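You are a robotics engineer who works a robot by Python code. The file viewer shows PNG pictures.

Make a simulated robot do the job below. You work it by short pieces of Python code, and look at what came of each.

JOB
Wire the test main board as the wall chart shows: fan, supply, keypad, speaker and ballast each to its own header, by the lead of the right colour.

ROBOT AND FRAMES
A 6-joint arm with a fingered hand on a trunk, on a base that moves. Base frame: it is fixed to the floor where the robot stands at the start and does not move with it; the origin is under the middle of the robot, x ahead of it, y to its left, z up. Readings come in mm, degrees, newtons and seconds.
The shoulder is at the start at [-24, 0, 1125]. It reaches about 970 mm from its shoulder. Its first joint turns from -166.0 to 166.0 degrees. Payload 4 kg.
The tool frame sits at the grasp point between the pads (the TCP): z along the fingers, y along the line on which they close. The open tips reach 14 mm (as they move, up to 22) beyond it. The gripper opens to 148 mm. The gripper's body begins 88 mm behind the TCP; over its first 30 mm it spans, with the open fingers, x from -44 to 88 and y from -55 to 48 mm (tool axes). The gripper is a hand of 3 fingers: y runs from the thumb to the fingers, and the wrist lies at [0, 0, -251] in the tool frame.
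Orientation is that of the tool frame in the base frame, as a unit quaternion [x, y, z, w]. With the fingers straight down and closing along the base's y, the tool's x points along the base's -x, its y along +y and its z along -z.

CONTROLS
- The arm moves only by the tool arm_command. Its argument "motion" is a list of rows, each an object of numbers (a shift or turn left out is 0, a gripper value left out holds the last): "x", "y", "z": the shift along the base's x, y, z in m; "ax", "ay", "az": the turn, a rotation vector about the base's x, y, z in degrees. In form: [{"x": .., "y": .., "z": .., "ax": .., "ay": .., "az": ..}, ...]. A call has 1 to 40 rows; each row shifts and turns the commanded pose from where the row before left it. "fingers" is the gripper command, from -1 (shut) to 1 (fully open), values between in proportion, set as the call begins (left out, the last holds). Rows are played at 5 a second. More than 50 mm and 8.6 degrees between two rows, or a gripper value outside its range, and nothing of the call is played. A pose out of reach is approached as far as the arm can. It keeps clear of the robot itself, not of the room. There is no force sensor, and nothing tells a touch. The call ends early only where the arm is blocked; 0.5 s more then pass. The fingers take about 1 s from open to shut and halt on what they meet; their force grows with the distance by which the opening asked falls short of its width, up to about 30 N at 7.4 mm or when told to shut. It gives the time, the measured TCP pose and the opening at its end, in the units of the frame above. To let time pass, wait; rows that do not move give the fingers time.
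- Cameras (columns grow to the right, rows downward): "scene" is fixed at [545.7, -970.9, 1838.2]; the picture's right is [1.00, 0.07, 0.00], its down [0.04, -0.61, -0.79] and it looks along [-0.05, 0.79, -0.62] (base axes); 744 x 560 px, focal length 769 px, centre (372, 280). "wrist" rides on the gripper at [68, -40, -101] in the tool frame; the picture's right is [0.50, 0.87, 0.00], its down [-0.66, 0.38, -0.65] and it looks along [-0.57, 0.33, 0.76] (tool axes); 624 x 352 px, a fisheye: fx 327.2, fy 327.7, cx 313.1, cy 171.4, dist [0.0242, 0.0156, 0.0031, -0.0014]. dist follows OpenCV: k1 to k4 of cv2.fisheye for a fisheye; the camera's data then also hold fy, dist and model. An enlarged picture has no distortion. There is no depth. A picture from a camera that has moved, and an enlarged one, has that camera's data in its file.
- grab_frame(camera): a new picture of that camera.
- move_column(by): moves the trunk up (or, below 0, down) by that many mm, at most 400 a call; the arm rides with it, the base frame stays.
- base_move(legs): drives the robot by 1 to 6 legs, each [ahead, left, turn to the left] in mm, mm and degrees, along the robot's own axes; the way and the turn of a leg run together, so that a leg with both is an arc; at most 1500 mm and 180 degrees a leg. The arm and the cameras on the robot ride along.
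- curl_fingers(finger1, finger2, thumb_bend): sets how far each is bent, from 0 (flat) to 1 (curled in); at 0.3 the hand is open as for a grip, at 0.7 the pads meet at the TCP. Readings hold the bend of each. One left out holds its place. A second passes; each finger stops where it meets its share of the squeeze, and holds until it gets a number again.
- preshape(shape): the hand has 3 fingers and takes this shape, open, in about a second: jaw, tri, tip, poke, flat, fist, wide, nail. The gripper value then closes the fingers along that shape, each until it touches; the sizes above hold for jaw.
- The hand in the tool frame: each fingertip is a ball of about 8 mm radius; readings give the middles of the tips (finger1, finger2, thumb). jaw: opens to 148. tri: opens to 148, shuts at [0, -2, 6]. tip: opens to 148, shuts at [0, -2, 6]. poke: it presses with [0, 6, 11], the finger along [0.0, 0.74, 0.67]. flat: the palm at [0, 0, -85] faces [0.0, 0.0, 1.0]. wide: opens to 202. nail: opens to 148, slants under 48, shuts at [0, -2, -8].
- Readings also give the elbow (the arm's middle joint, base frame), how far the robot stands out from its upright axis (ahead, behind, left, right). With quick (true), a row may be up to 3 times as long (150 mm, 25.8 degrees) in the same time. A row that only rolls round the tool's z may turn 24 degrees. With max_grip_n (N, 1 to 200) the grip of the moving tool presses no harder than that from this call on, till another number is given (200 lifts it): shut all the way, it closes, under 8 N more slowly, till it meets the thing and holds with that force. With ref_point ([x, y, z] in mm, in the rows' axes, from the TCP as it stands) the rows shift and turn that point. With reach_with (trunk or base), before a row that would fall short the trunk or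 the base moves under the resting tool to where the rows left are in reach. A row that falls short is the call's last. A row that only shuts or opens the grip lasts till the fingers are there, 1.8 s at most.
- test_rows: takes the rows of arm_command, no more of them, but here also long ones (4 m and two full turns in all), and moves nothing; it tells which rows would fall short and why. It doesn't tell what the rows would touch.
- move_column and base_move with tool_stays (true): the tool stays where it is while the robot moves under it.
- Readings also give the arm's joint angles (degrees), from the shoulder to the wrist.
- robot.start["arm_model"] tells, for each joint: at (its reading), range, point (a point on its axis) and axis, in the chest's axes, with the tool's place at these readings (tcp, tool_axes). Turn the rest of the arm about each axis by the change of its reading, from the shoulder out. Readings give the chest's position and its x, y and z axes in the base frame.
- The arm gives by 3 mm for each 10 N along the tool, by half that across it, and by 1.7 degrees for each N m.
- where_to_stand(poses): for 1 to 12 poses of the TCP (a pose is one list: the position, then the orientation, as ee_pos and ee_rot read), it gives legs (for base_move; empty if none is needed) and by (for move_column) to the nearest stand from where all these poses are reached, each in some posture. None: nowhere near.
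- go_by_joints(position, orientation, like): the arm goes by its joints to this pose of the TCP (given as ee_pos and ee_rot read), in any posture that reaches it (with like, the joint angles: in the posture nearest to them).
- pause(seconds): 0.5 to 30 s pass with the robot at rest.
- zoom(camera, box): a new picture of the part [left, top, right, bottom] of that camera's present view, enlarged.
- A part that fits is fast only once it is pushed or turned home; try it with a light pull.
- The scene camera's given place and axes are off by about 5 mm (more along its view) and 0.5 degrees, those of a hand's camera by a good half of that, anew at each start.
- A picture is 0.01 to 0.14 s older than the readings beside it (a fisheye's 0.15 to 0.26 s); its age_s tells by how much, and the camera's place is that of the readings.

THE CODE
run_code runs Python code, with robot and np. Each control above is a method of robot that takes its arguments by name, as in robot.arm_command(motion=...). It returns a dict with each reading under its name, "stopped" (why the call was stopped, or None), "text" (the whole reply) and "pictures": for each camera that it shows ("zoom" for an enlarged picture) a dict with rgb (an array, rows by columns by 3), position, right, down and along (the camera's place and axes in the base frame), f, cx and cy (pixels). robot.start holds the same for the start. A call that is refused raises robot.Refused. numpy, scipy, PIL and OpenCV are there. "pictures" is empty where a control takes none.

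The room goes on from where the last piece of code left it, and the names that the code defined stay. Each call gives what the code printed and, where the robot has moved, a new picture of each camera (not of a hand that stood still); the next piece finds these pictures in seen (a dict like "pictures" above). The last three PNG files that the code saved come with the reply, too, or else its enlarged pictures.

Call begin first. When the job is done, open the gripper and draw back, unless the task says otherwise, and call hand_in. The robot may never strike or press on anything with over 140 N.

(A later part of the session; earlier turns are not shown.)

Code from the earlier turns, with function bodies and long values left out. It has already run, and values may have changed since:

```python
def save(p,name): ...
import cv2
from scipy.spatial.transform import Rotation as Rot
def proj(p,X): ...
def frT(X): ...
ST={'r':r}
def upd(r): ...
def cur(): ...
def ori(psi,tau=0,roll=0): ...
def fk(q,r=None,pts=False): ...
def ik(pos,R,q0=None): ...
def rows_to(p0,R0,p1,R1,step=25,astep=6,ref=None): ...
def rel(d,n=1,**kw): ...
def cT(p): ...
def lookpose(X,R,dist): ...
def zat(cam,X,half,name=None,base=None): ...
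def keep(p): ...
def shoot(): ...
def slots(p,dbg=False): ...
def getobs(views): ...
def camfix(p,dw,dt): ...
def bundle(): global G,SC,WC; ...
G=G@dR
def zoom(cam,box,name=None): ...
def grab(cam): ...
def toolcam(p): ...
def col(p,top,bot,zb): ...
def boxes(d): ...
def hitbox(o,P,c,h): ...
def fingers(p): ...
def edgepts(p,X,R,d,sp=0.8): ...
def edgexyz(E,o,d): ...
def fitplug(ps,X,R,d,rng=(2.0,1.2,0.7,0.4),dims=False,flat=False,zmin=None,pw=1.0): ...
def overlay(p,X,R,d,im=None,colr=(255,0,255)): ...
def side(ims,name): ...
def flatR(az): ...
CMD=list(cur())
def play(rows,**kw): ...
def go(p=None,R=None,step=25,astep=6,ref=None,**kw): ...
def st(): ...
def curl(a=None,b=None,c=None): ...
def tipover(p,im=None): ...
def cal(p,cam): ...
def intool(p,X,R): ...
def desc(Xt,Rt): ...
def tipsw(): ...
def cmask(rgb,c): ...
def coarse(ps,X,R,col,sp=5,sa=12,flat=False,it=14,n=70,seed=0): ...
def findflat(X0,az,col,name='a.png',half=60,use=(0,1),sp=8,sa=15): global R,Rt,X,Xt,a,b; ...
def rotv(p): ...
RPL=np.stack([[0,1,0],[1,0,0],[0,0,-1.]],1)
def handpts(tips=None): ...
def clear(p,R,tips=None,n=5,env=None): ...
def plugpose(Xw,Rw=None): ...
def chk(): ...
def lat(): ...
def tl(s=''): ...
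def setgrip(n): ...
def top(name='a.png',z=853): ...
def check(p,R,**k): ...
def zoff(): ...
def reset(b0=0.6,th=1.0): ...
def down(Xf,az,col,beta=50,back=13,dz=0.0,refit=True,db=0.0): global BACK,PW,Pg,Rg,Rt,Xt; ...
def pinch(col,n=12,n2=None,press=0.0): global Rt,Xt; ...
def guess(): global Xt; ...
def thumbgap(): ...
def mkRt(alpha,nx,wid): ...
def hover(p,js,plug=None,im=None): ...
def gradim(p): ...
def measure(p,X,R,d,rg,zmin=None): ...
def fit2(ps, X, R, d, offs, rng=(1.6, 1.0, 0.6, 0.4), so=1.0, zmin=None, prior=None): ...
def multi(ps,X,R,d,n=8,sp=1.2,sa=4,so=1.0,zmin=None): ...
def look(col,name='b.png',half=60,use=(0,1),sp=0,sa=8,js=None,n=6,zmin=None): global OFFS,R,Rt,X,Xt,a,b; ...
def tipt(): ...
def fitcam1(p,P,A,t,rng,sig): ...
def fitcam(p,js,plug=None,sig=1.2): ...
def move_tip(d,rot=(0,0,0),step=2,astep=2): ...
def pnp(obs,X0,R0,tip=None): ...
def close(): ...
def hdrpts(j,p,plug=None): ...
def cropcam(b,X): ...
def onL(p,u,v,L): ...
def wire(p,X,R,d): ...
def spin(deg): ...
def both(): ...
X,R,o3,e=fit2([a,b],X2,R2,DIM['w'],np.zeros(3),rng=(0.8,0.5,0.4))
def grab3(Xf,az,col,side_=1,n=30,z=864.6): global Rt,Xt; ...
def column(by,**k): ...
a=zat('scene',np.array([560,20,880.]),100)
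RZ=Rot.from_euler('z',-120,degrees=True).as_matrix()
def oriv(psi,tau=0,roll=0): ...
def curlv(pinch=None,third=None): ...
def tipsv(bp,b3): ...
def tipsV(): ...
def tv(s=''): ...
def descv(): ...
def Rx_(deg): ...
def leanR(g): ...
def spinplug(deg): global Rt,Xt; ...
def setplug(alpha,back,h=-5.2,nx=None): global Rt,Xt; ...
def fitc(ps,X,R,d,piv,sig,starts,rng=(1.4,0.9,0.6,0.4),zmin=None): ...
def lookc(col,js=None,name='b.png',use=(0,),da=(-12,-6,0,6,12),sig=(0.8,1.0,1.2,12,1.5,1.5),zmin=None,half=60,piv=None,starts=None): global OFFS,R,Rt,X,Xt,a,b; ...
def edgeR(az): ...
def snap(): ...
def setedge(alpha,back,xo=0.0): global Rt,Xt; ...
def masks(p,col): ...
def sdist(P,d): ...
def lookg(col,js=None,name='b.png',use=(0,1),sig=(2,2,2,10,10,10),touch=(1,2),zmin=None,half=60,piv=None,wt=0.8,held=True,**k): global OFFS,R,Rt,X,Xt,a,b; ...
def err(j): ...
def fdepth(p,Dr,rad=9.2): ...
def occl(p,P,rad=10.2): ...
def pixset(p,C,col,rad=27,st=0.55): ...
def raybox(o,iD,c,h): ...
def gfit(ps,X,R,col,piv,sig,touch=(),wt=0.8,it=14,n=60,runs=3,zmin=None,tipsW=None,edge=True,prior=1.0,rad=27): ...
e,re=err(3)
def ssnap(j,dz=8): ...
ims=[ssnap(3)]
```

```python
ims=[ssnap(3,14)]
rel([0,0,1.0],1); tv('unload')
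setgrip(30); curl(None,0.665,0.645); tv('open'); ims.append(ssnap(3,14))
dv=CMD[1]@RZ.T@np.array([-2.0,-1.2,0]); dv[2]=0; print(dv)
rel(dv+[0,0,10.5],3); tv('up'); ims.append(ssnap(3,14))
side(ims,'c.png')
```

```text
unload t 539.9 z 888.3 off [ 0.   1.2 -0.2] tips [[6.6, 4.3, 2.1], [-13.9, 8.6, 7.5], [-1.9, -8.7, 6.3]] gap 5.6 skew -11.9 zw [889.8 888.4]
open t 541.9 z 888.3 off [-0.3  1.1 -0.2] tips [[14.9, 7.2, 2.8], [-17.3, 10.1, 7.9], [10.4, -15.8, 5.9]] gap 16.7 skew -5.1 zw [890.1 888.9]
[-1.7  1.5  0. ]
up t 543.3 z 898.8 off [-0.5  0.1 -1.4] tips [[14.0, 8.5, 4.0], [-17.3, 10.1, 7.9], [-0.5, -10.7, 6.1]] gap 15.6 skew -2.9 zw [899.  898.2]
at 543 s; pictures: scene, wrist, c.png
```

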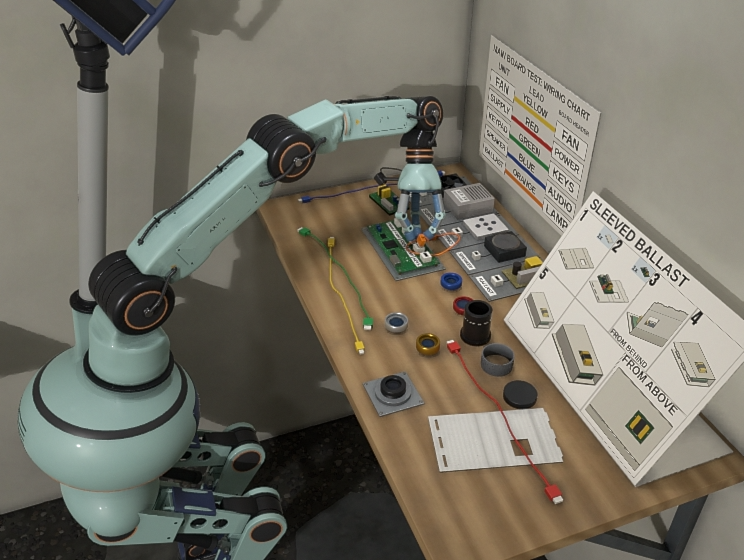

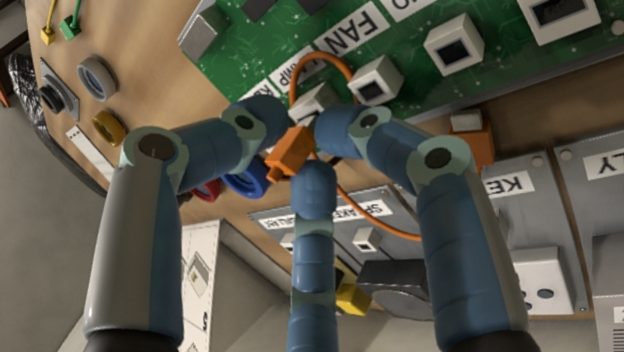

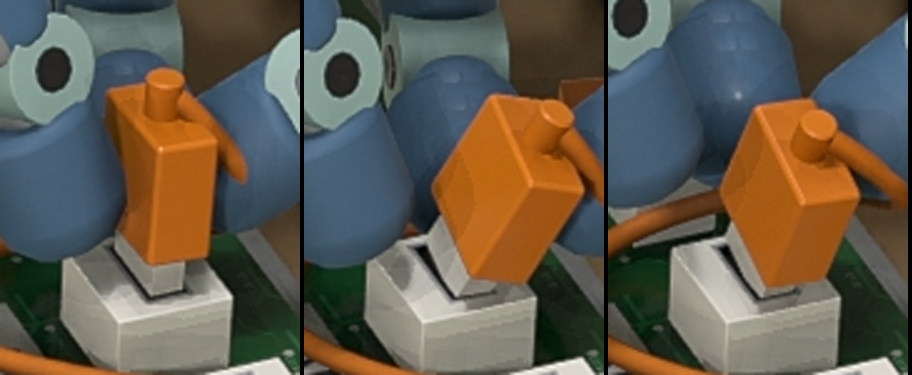

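```python
Rw=Rot.from_rotvec(np.radians([22,18,0])).as_matrix()@RPL; Xw=G[3]+[2,-3,6]
Xt,Rt=intool(grab('wrist'),Xw,Rw)
lookg('orange',js=[3],sig=(2,2,2,10,10,10),held=False,zmin=877.6)
```

```text
camfix [ 0.6 -0.3 -1.2] 91.0
gfit [(356.4, 0.0, 0.0), (355.5, 0.0, 0.1), (355.4, 0.2, 0.3)] (642.5, 632.2, array([ 67.1, 100.4]))
plug [673.8 116.8 884. ] nose [-0.111, 0.327, -0.938] wid [-0.023, 0.943, 0.331] offs [-0.2  0.2  0.2]
alpha 44.9 nx -7.2 tips in plug [[22.0, 5.4, 2.1], [6.9, 14.2, -14.7], [11.6, -16.6, -9.1]]
tip-slot [ 0.3  0.6 -0.8] shoulder [ 1.1 -2.1  6.7] rot err [19.3  6.1  2.4]
at 543 s; pictures: b.png
```

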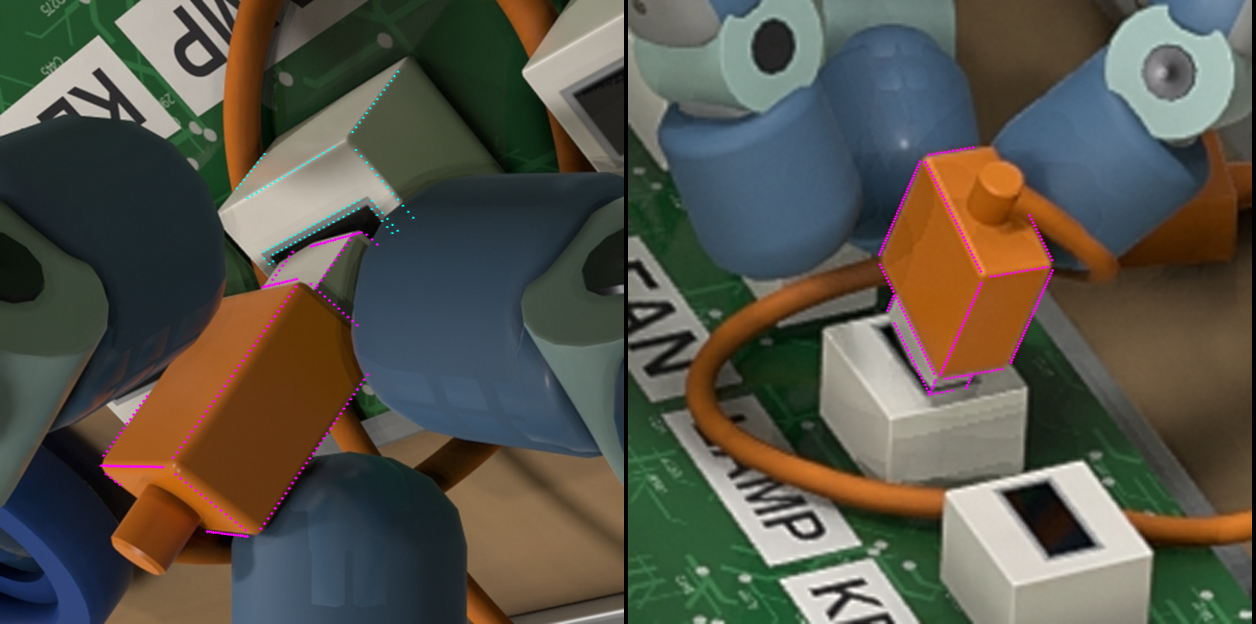

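```python
Xw,Rw=X.copy(),R.copy()
setgrip(30); curl(0.665,None,None); tv()
T=np.array(ST['r']['fingertips']); mid=T[1:].mean(0)+RZ.T@[0,-2.5,1]
Rn=Rot.from_rotvec(np.radians([15,4,0])).as_matrix()@CMD[1]
tgt=Xw+Rw@[1.5,0,-16.5]; off=a['tool'][0]-CMD[0]; print(off)
pp=tgt-off*0.5-Rn@mid; print('tips',np.round((T@Rn.T+pp+off*0.5-Xw)@Rw,1)); check(pp,Rn,n=3)
go(tgt-off*0.5,Rn,ref=mid,step=2.5,astep=3); tv(); ims=[ssnap(3,14)]
Xt,Rt=intool(grab('wrist'),Xw,Rw)
lookg('orange',js=[3],sig=(1.5,1.5,1.5,5,5,5),held=False,zmin=877.6,runs=1)
```

```text
t 544.5 z 898.8 off [-0.4  0.  -1.6] tips [[14.5, 6.9, 5.8], [-16.5, 9.1, 5.7], [0.0, -15.1, 5.8]] gap 15.0 skew -4.0 zw [896.4 899.5]
[ 0.4  0.1 -1.6]
tips [[ 18.6   6.   -6.6]
 [ -3.5  14.7 -18. ]
 [  3.4 -15.6 -19.3]]
ik [-11.3  42.6   0.   43.7 -11.2  97.5  -8.1] True [('f1.0', 'hdrs', 9.8), ('f2.0', 'hdrs', 13.8), ('f3.0', 'hdrs', 19.0)]
 t 546.0 z 901.7 off [-0.7  0.5 -2.4] tips [[12.5, 6.6, 5.4], [-16.5, 9.1, 5.7], [0.0, -15.1, 5.8]] gap 13.1 skew -4.8 zw [897.5 903.3]
camfix [ 1.   0.3 -0.4] 106.9
gfit [(299.9, 0.0, 0.0)] (468.6, 465.1, array([74. , 88.1]))
plug [673.8 114.3 883.5] nose [-0.133, 0.748, -0.65] wid [-0.063, 0.648, 0.759] offs [-0.3  0.3  0.1]
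alpha 59.9 nx -8.9 tips in plug [[20.0, 8.9, 6.7], [6.9, 14.0, -14.1], [15.3, -13.7, -11.5]]
tip-slot [0.1 1.5 0.9] shoulder [ 1.2 -4.5  6.1] rot err [49.2  5.6  6.7]
at 546 s; pictures: scene, wrist, b.png
```

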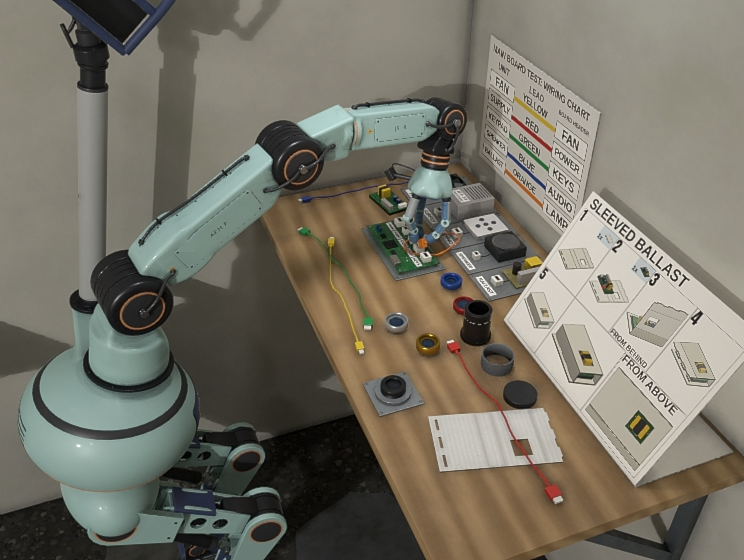

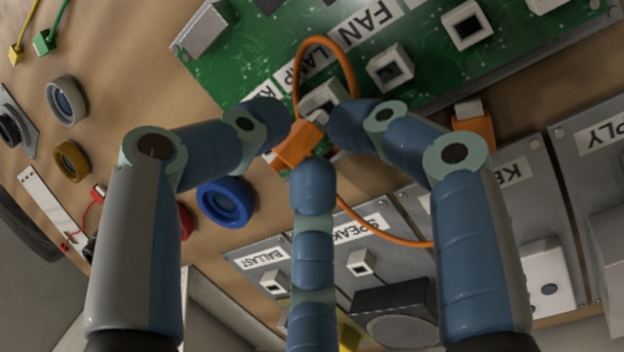

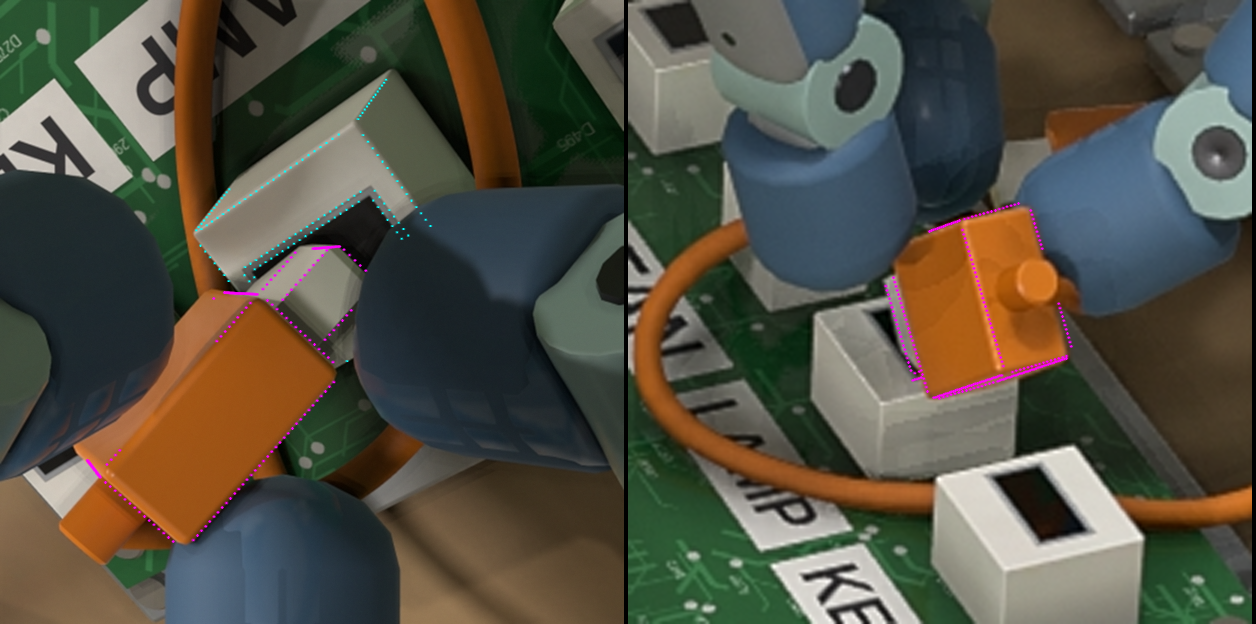

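```python
Xw,Rw=X.copy(),R.copy()
curl(0.63,0.648,0.635); tv()
T=np.array(ST['r']['fingertips']); mid=T[1:].mean(0)+RZ.T@[0,-3.5,1]
Rn=Rot.from_rotvec(np.radians([15,0,4])).as_matrix()@CMD[1]
tgt=Xw+Rw@[0.5,0,-15.5]; off=a['tool'][0]-CMD[0]; print(off)
pp=tgt-off*0.5-Rn@mid; print('tips',np.round((T@Rn.T+pp+off*0.5-Xw)@Rw,1)); check(pp,Rn,n=3)
go(tgt-off*0.5,Rn,ref=mid,step=5,astep=6); tv(); ims=[ssnap(3,14)]
Xt,Rt=intool(grab('wrist'),Xw,Rw)
lookg('orange',js=[3],sig=(2,2,2,5,12,5),held=False,zmin=877.6,runs=1)
```

```text
t 547.0 z 901.7 off [-0.8  0.7 -2.3] tips [[16.1, 9.4, 5.6], [-19.0, 10.5, 5.5], [0.5, -21.2, 6.2]] gap 19.1 skew -1.8 zw [897.4 904.5]
[ 0.6  1.1 -2.5]
tips [[ 18.2   8.3   4.1]
 [ -5.8  16.3 -19. ]
 [  3.7 -17.5 -18.4]]
ik [ -4.8  39.7   0.   48.7   2.1  92.5 -20.6] True [('f2.0', 'hdrs', 8.6), ('f1.0', 'hdrs', 8.8), ('f3.0', 'hdrs', 13.9)]
 t 548.1 z 895.4 off [-0.9  0.8 -1.2] tips [[16.1, 9.4, 5.6], [-19.0, 10.5, 5.5], [0.5, -21.2, 6.2]] gap 19.1 skew -1.8 zw [890.9 898.9]
camfix [ 0.5 -0.6 -0.1] 93.5
gfit [(324.0, 0.0, 0.0)] (485.9, 482.5, array([106.4,  73.3]))
plug [674.2 109.  884. ] nose [-0.276, 0.937, -0.212] wid [-0.019, 0.216, 0.976] offs [ 0.5 -0.1  0.1]
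alpha 71.4 nx -17.2 tips in plug [[15.0, 10.7, 15.7], [4.5, 14.2, -16.8], [13.4, -18.4, -7.4]]
tip-slot [-0.6 -2.3  5. ] shoulder [ 1.6 -9.8  6.7] rot err [76.8 12.8 11.7]
at 548 s; pictures: scene, wrist, b.png
```

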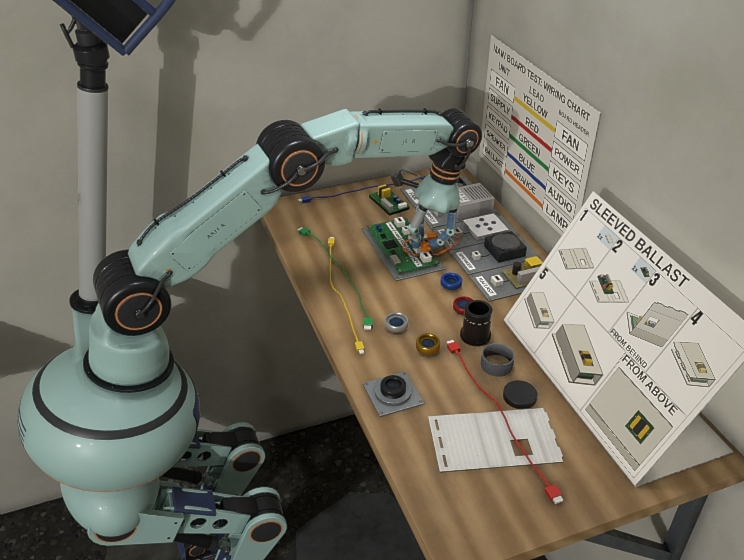

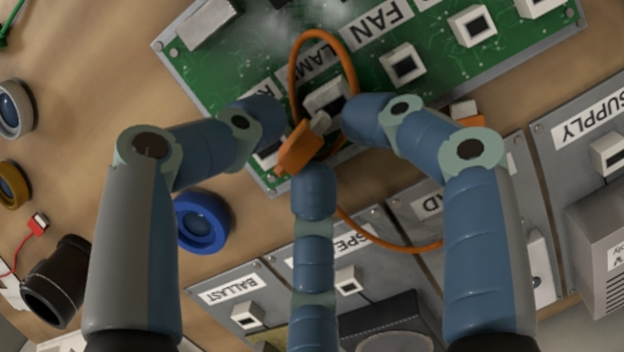

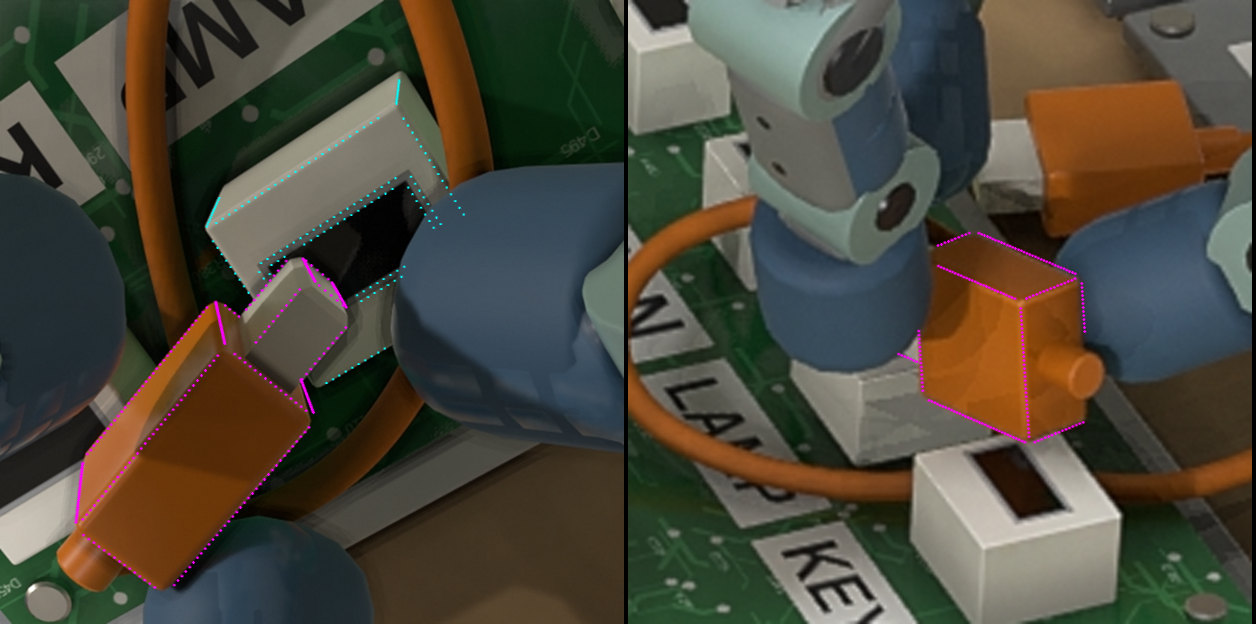

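```python
upd(robot.pause(seconds=2.5)); tv()
lookg('orange',js=[3],sig=(2,2,2,8,8,8),held=False,zmin=877.6,runs=2)
```

```text
t 550.6 z 895.4 off [-0.9  0.8 -1.2] tips [[16.1, 9.4, 5.6], [-19.0, 10.5, 5.5], [0.5, -21.2, 6.2]] gap 19.1 skew -1.8 zw [890.9 899. ]
camfix [0.7 0.2 0. ] 112.9
gfit [(331.2, 0.0, 0.0), (329.7, 0.1, 0.2)] (503.1, 498.5, array([105. ,  77.1]))
plug [674.3 109.1 883.9] nose [-0.292, 0.93, -0.222] wid [-0.011, 0.229, 0.973] offs [ 0.3 -0.1  0.1]
alpha 70.5 nx -18.0 tips in plug [[15.8, 11.1, 15.9], [4.9, 14.2, -16.6], [13.6, -18.4, -6.7]]
tip-slot [-0.6 -2.3  4.7] shoulder [ 1.7 -9.7  6.5] rot err [76.  14.  11.9]
at 551 s; pictures: scene, wrist, b.png
```

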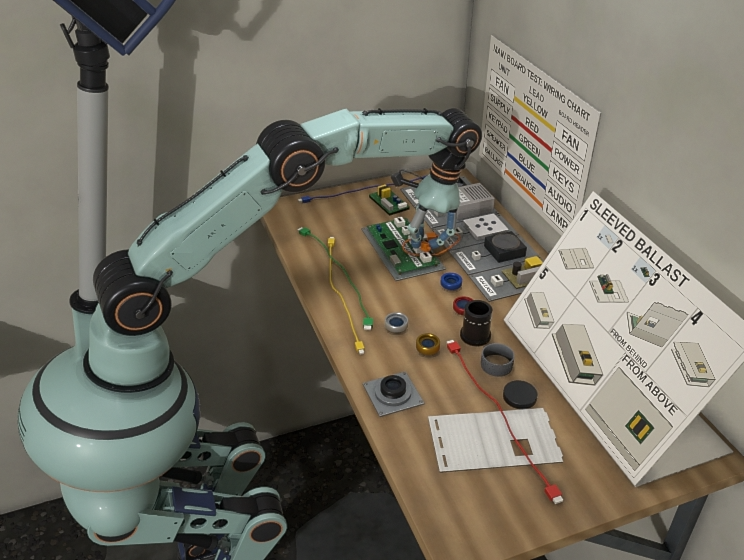

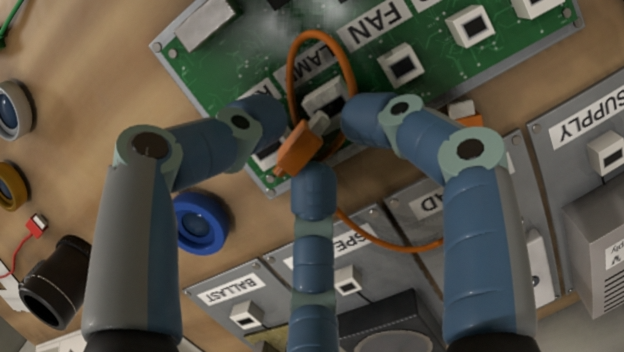

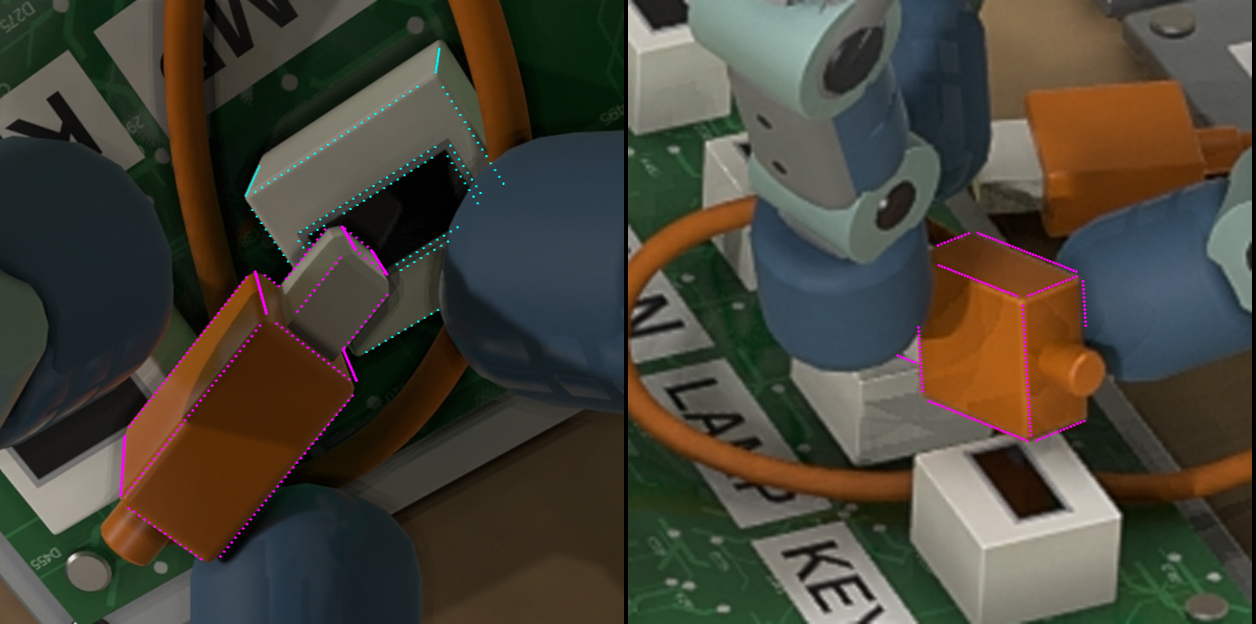

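```python
Xw,Rw=X.copy(),R.copy(); az=np.degrees(np.arctan2(R[1,2],R[0,2]))
rel([0,0,10],2); curl(0.58,0.64,0.635); 
Rg=oriv(az,35); tgt=Xw+Rw@[0.5,0,-16]; PW=RZ.T@np.array([0,6,7.]); check(tgt-Rg@PW,Rg,n=3)
go(tgt+[0,0,12],Rg,ref=PW,step=6,astep=6); o1=cur()[0]-CMD[0]; go(tgt-0.6*o1,Rg,ref=PW,step=4); tv()
Xt,Rt=intool(grab('wrist'),Xw,Rw)
lookg('orange',js=[3],sig=(1,1,1,3,3,3),held=False,zmin=877.6,runs=1,name='a.png')
ims=[snap()]
setgrip(30); curlv(0.71); tv('curl'); upd(robot.pause(seconds=0.5)); tv(); ims.append(snap())
rel([0,0,20],3); tv(); ims.append(snap()); side(ims,'c.png')
lookg('orange',sig=(2,2,2,8,10,8),runs=2)
```

```text
ik [  8.4  39.1   0.   57.2  32.7  89.3 -61.8] True [('f3.0', 'hdrs', -0.2), ('f2.0', 'hdrs', 7.2), ('f3.1', 'hdrs', 11.1)]
 t 555.3 z 888.5 off [ 0.4  1.7 -1.5] tips [[16.1, 9.4, 5.6], [-19.0, 10.5, 5.5], [-0.2, -33.2, 6.5]] gap 19.1 skew -1.8 zw [886.2 885.6]
camfix [ 0.5  0.8 -1.4] 92.9
gfit [(-71.3, 0.0, 0.0)] (-262.4, -289.7, array([ 5.3, 12.4]))
plug [669.7 106.4 870.8] nose [0.059, 0.873, -0.484] wid [-0.191, 0.485, 0.853] offs [ 0.5 -0.2  0.1]
alpha 24.2 nx 18.7 tips in plug [[43.6, 7.6, -0.1], [4.3, 27.5, -12.2], [4.5, -5.6, -23.9]]
tip-slot [ -2.5  -5.5 -10.5] shoulder [ -3.  -12.4  -6.6] rot err [60.5 -8.9  8.2]
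curl t 556.9 z 888.5 off [-7.2 -1.2 -5.2] tips [[5.4, 2.4, 4.6], [-7.1, 3.3, 6.0], [-0.2, -30.9, 6.0]] gap -3.4 skew -4.0 zw [887.3 885.8]
 t 557.4 z 888.5 off [-8.3 -3.  -5.4] tips [[5.4, 2.4, 4.6], [-7.1, 3.3, 6.0], [0.4, -31.7, 5.7]] gap -3.4 skew -4.0 zw [887.1 885.6]
 t 558.5 z 908.5 off [-0.3  2.2 -1.2] tips [[5.4, 2.7, 4.8], [15.7, -8.5, -12.7], [0.4, -31.7, 5.7]] gap 7.2 skew 132.8 zw [911.  931.8]
gfit [(-31.7, 0.0, 0.0), (-31.8, 1.3, 5.1)] (-147.1, -152.5, array([ 2.8, 11.7]))
plug [671.3 125.4 914.2] nose [0.166, 0.942, -0.291] wid [0.338, 0.223, 0.914] offs [-0.4  0.2  0.1]
alpha 36.0 nx 26.3 tips in plug [[13.9, -7.4, -5.0], [-4.6, 16.9, -21.5], [18.3, 19.8, -23.8]]
at 558 s; pictures: scene, wrist, a.png, c.png, b.png
```

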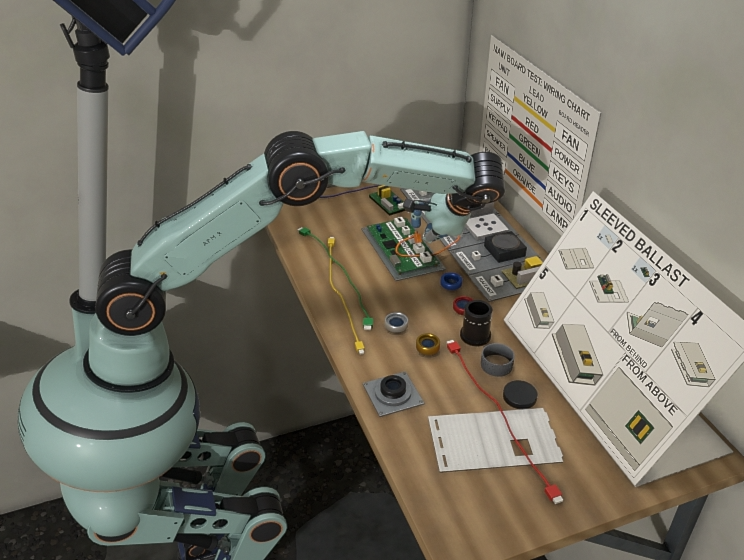

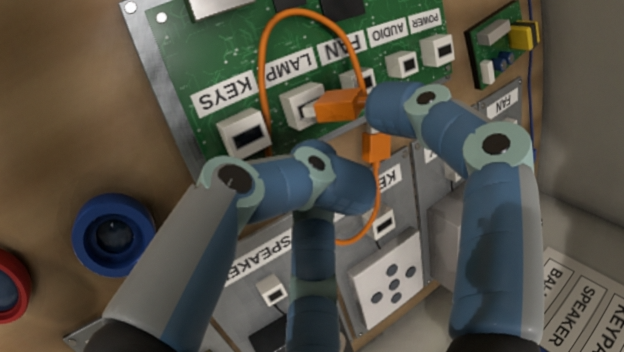

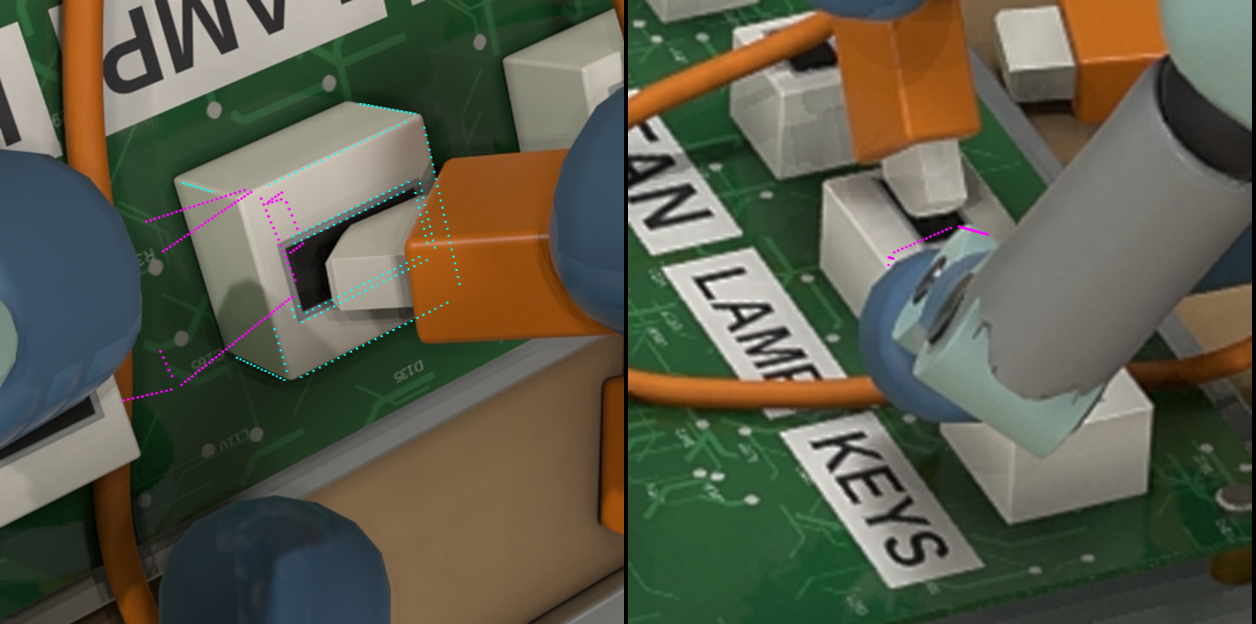

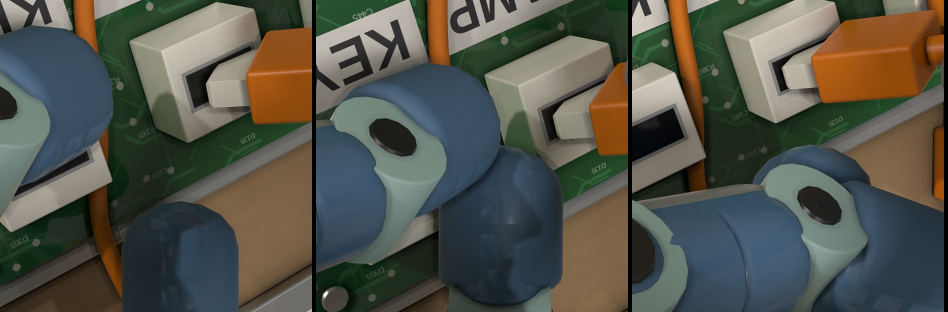

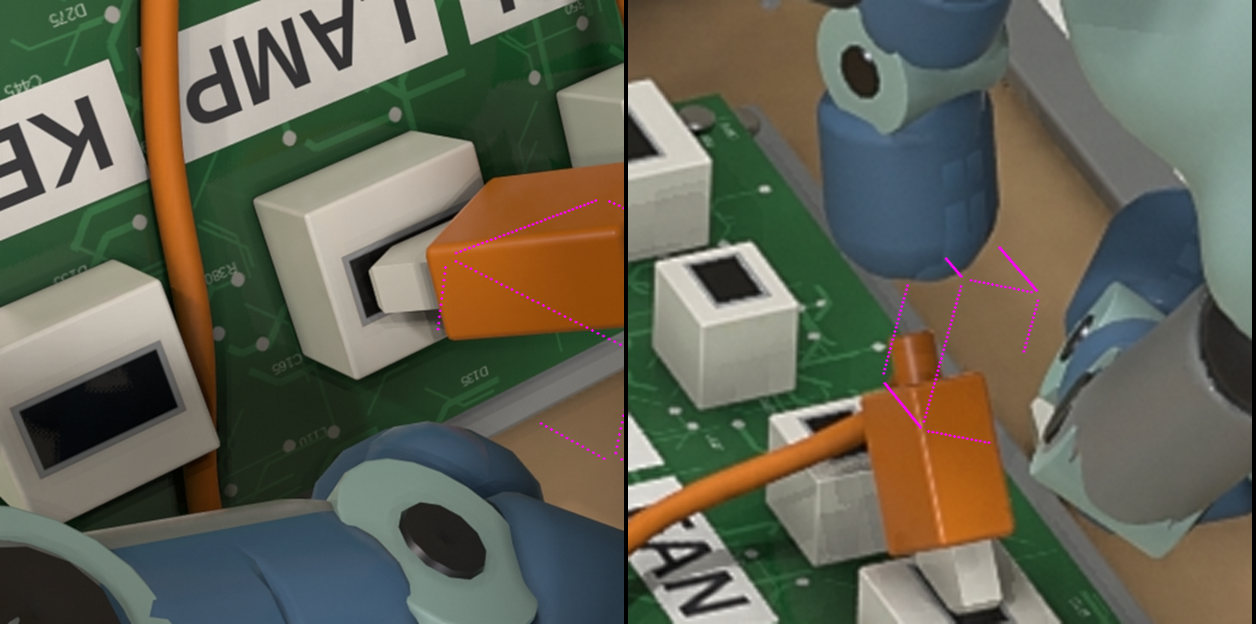

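```python
rel([0,-10,30],3); curl(0.58,0.6,0.6); curl(0.58,0.6,0.6); tv()
b=zat('scene',G[3]+[0,0,10],62); save(b,'a.png')
Rw=Rot.from_rotvec(np.radians([-30,0,25])).as_matrix()@RPL; Xw=G[3]+[1,4,7]
Xt,Rt=intool(grab('wrist'),Xw,Rw)
lookg('orange',js=[3],sig=(2,2,2,12,12,20),held=False,zmin=877.6,runs=2)
```

```text
t 561.7 z 938.5 off [-1.7  1.7 -2. ] tips [[21.9, 12.9, 6.6], [-23.5, 13.7, 5.9], [0.4, -31.7, 5.7]] gap 29.4 skew -1.0 zw [932.9 933. ]
camfix [ 1.6  0.2 -0.7] 133.0
gfit [(268.2, 0.0, 0.0), (264.5, 0.2, 1.2)] (344.8, 331.1, array([88.8, 80.9]))
plug [672.7 122.4 881.7] nose [-0.015, -0.589, -0.808] wid [0.022, 0.808, -0.589] offs [0.1 0.1 0.2]
alpha -69.7 nx -11.2 tips in plug [[-51.5, -3.6, -58.3], [-57.8, 28.5, -21.1], [-70.6, -14.0, -11.9]]
tip-slot [ 0.  -1.2 -2.2] shoulder [0.1 3.6 4.3] rot err [-36.1   0.4  -1.5]
at 562 s; pictures: scene, wrist, a.png, b.png
```

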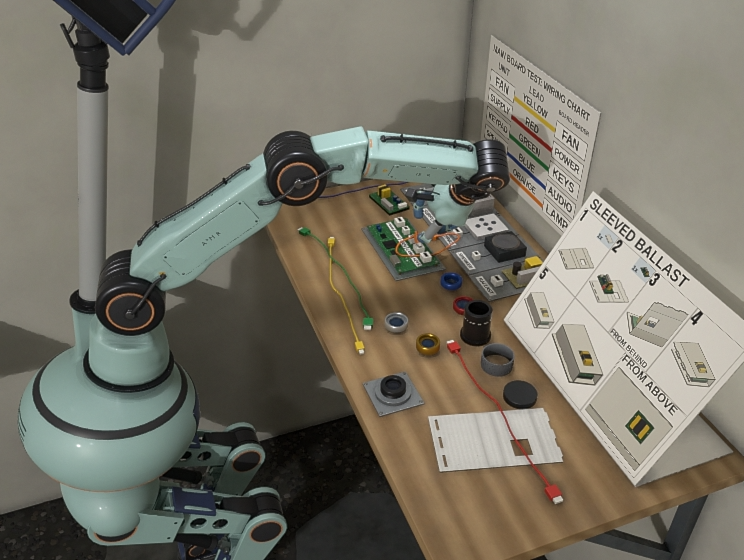

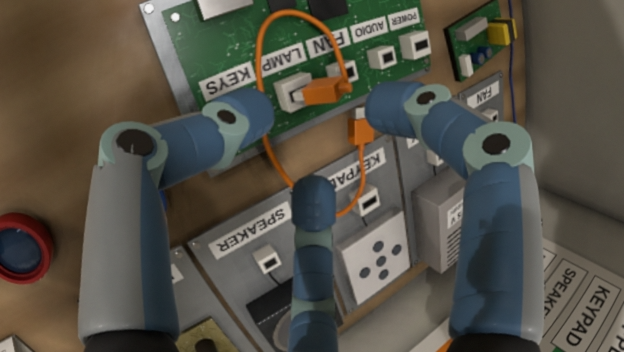

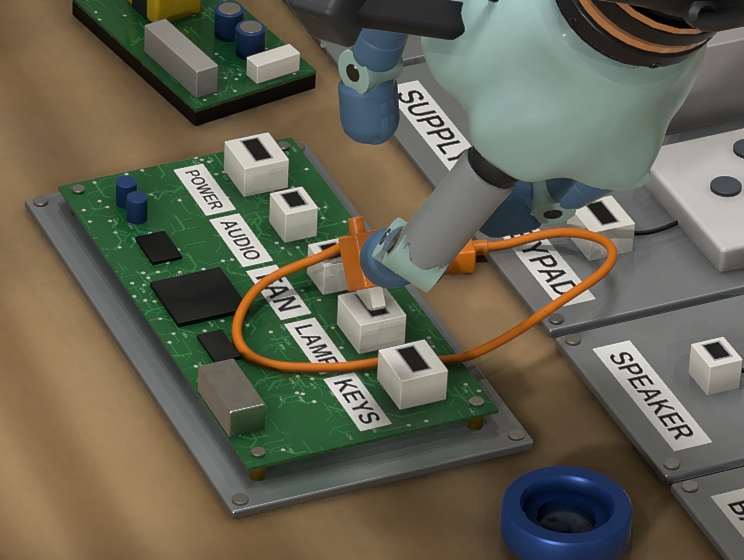

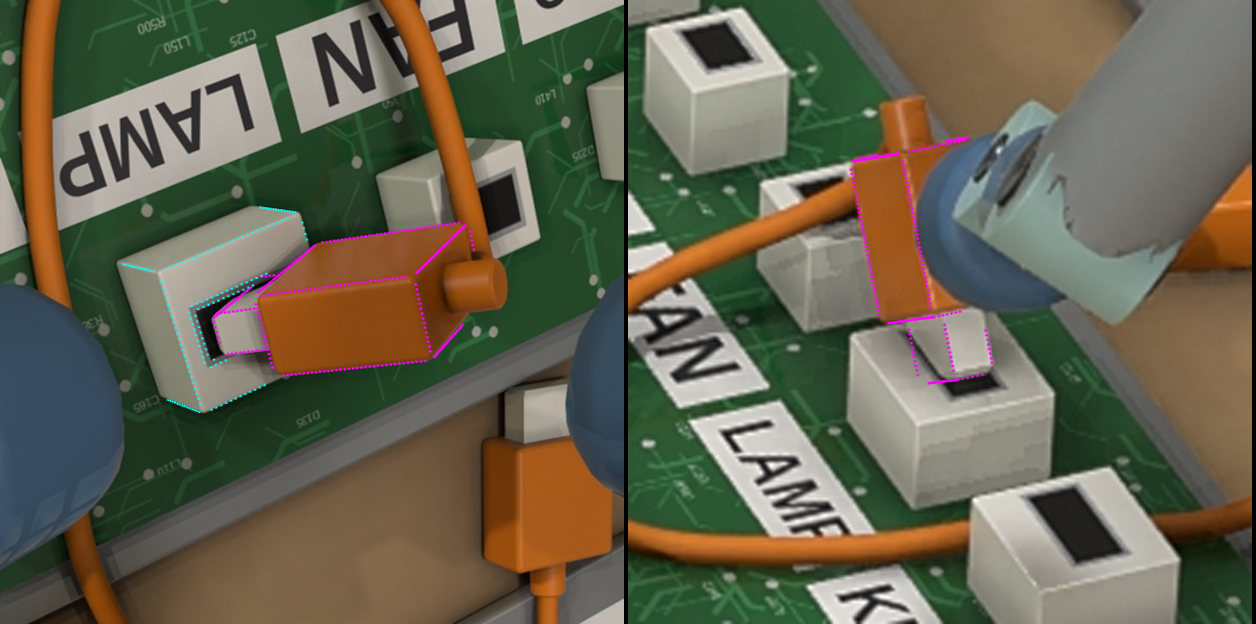

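```python
Xw,Rw=X.copy(),R.copy()
curl(0.55,0.63,0.63)
Rg=oriv(90,0); tgt=Xw+Rw@[0,0,-15.5]; PW=RZ.T@np.array([0,6,7.]); check(tgt-Rg@PW,Rg,n=3)
go(tgt+[0,0,40],Rg,ref=PW,step=10,astep=6); go(tgt+[0,0,14],Rg,ref=PW,step=8); o1=cur()[0]-CMD[0]; go(tgt-0.6*o1,Rg,ref=PW,step=4); tv()
Xt,Rt=intool(grab('wrist'),Xw,Rw)
lookg('orange',js=[3],sig=(1.5,1.5,1.5,5,8,5),held=False,zmin=877.6,runs=1)
```

```text
ik [ -9.3  27.4   0.   70.7  -2.   70.1 -20.6] True [('f1.0', 'hdrs', 8.8), ('f3.0', 'hdrs', 10.0), ('f2.0', 'hdrs', 10.6)]
 t 566.7 z 894.5 off [-0.3  1.5 -0. ] tips [[17.6, 10.1, 5.8], [-18.1, 10.4, 6.2], [-0.0, -35.7, 5.6]] gap 19.8 skew -0.4 zw [895.7 895.3]
camfix [0. 0. 0.] 0
gfit [(281.2, 0.0, 0.0)] (492.0, 471.0, array([46.2, 94.3]))
plug [672.2 122.2 880.5] nose [0.019, -0.587, -0.81] wid [-0.007, 0.81, -0.587] offs [0.5 0.6 1. ]
alpha -36.0 nx 1.0 tips in plug [[32.7, 1.8, -42.1], [-4.3, 18.9, -14.8], [-4.1, -16.9, -15.0]]
tip-slot [-0.3 -1.3 -3.4] shoulder [-0.4  3.4  3.1] rot err [-35.9  -0.9   0.7]
at 567 s; pictures: scene, wrist, b.png
```

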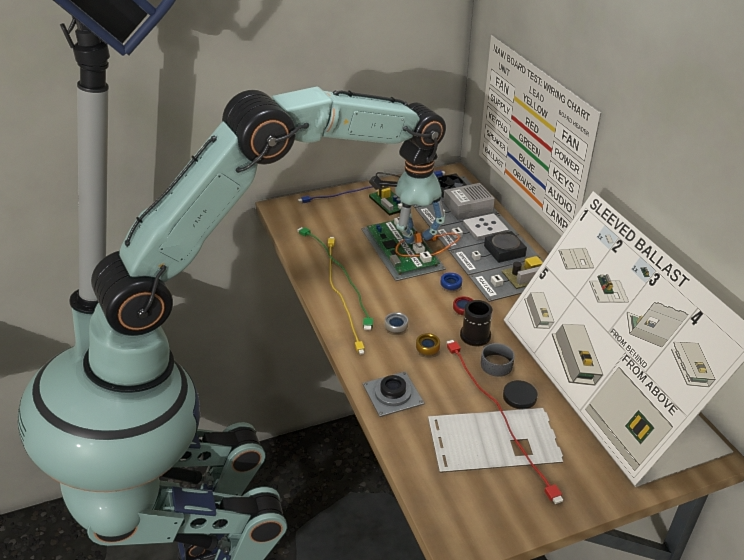

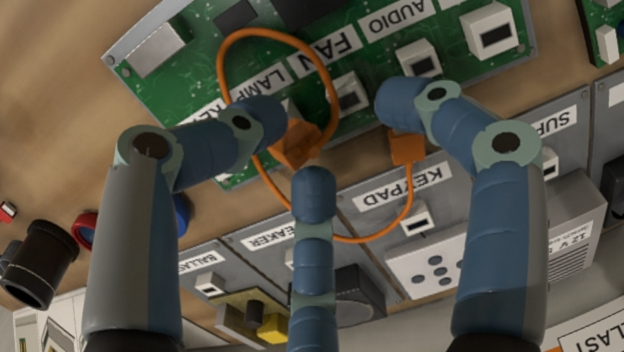

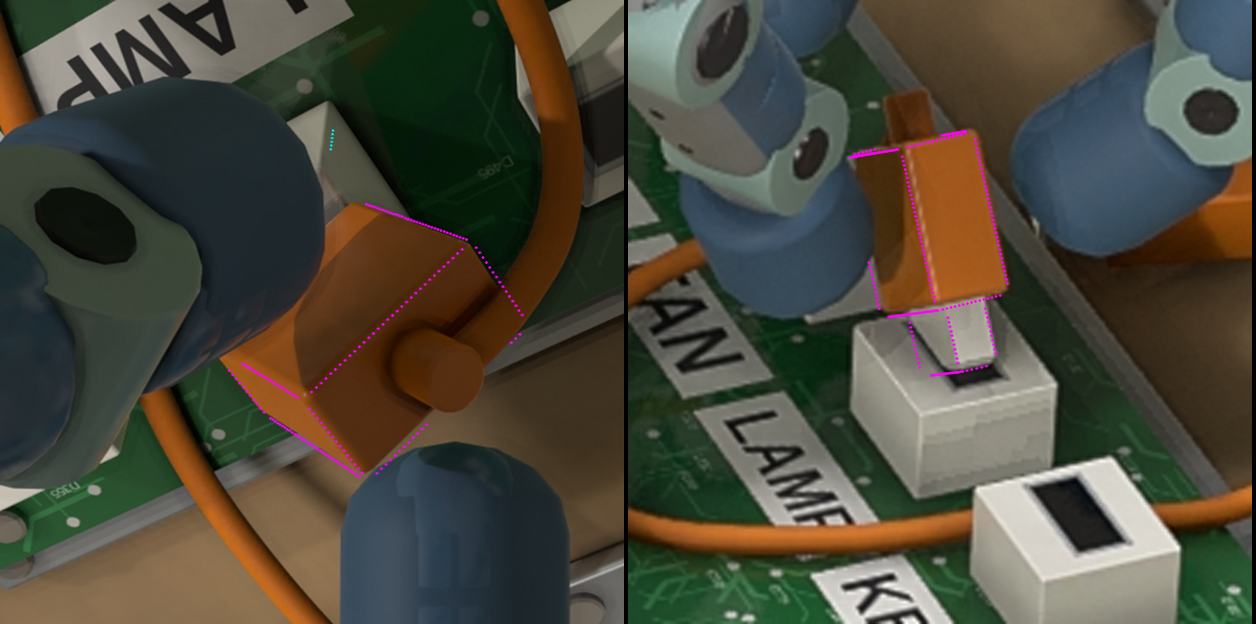

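```python
ims=[ssnap(3,14)]
setgrip(30); curlv(0.71); tv('curl'); upd(robot.pause(seconds=0.5)); tv(); ims.append(ssnap(3,14)); side(ims,'c.png'); print(ST['r']['bend'])
lookg('orange',sig=(2,2,2,8,10,8),zmin=877.6,runs=2,wt=0.05)
```

```text
curl t 568.3 z 894.5 off [-0.9  1.4  0.3] tips [[16.3, 3.3, 10.8], [0.9, 0.5, 0.0], [-0.0, -35.7, 5.6]] gap 3.0 skew 10.1 zw [890.9 901.8]
 t 569.2 z 894.5 off [-0.9  1.4  0.2] tips [[6.4, 13.1, 8.9], [-0.7, 0.2, -4.5], [-0.0, -35.7, 5.6]] gap 4.0 skew 61.2 zw [892.8 906.2]
[0.55, 0.66, 0.7]
gfit [(32.1, 0.0, 0.0), (31.8, 1.2, 3.2)] (18.0, 15.9, array([17.8, 10.2]))
plug [683.1 136.8 880.1] nose [0.446, -0.159, -0.881] wid [-0.009, 0.983, -0.181] offs [-0.2  0.1 -0. ]
alpha -10.3 nx 26.5 tips in plug [[33.3, 0.7, -24.1], [-14.2, 0.8, -10.5], [-3.8, 1.4, -27.6]]
at 569 s; pictures: scene, wrist, c.png, b.png
```

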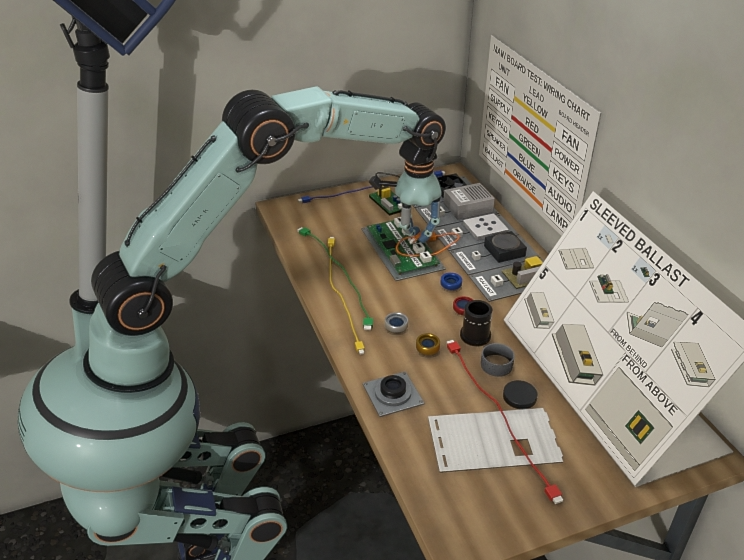

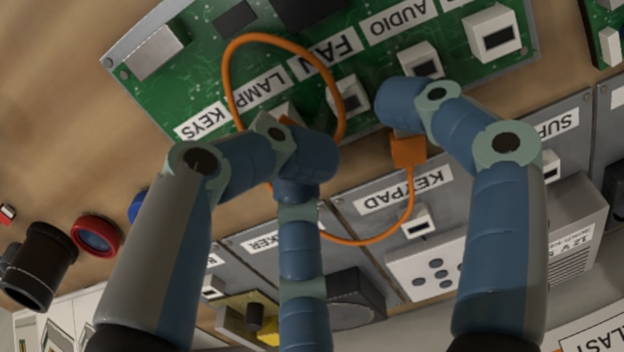

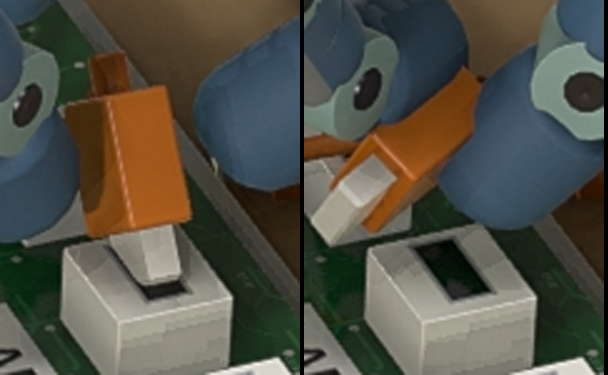

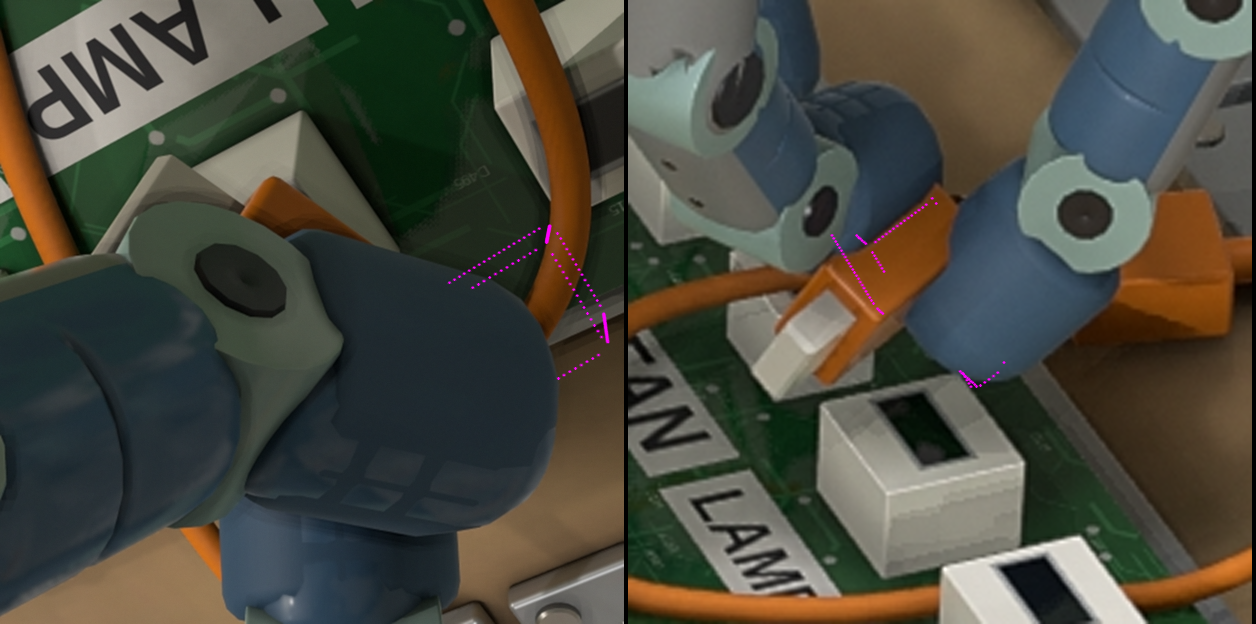

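```python
rel([0,0,20],2); tv(); ims=[snap()]
go([545,130,915],None,ref=PW,step=20); tv(); ims.append(snap())
go([545,130,875],None,ref=PW,step=12); tv(); ims.append(snap())
curlv(0.6); curlv(0.6); rel([0,0,50],3); tv(); side(ims,'c.png'); top('a.png')
```

```text
t 570.1 z 914.5 off [-0.1  2.1 -1.1] tips [[4.2, 2.2, 5.6], [-5.2, 3.8, 3.8], [-0.0, -35.7, 5.6]] gap -6.3 skew -9.7 zw [914.8 916.6]
 t 572.1 z 915.0 off [ 0.3  0.3 -1. ] tips [[4.4, 2.6, 6.4], [-5.6, 3.3, 6.0], [-0.0, -35.7, 5.6]] gap -6.0 skew -3.9 zw [914.6 915. ]
 t 573.2 z 875.0 off [ 0.2 -0.3 -2.4] tips [[4.4, 2.6, 6.4], [-5.6, 3.3, 6.0], [-0.0, -35.7, 5.6]] gap -6.0 skew -3.9 zw [873.2 873.6]
 t 576.3 z 925.0 off [ 2.  -2.  -0.3] tips [[22.2, 13.1, 6.3], [-23.1, 13.3, 6.6], [-0.0, -35.7, 5.6]] gap 29.4 skew -0.3 zw [925.3 925.1]
at 576 s; pictures: scene, wrist, c.png, a.png
```

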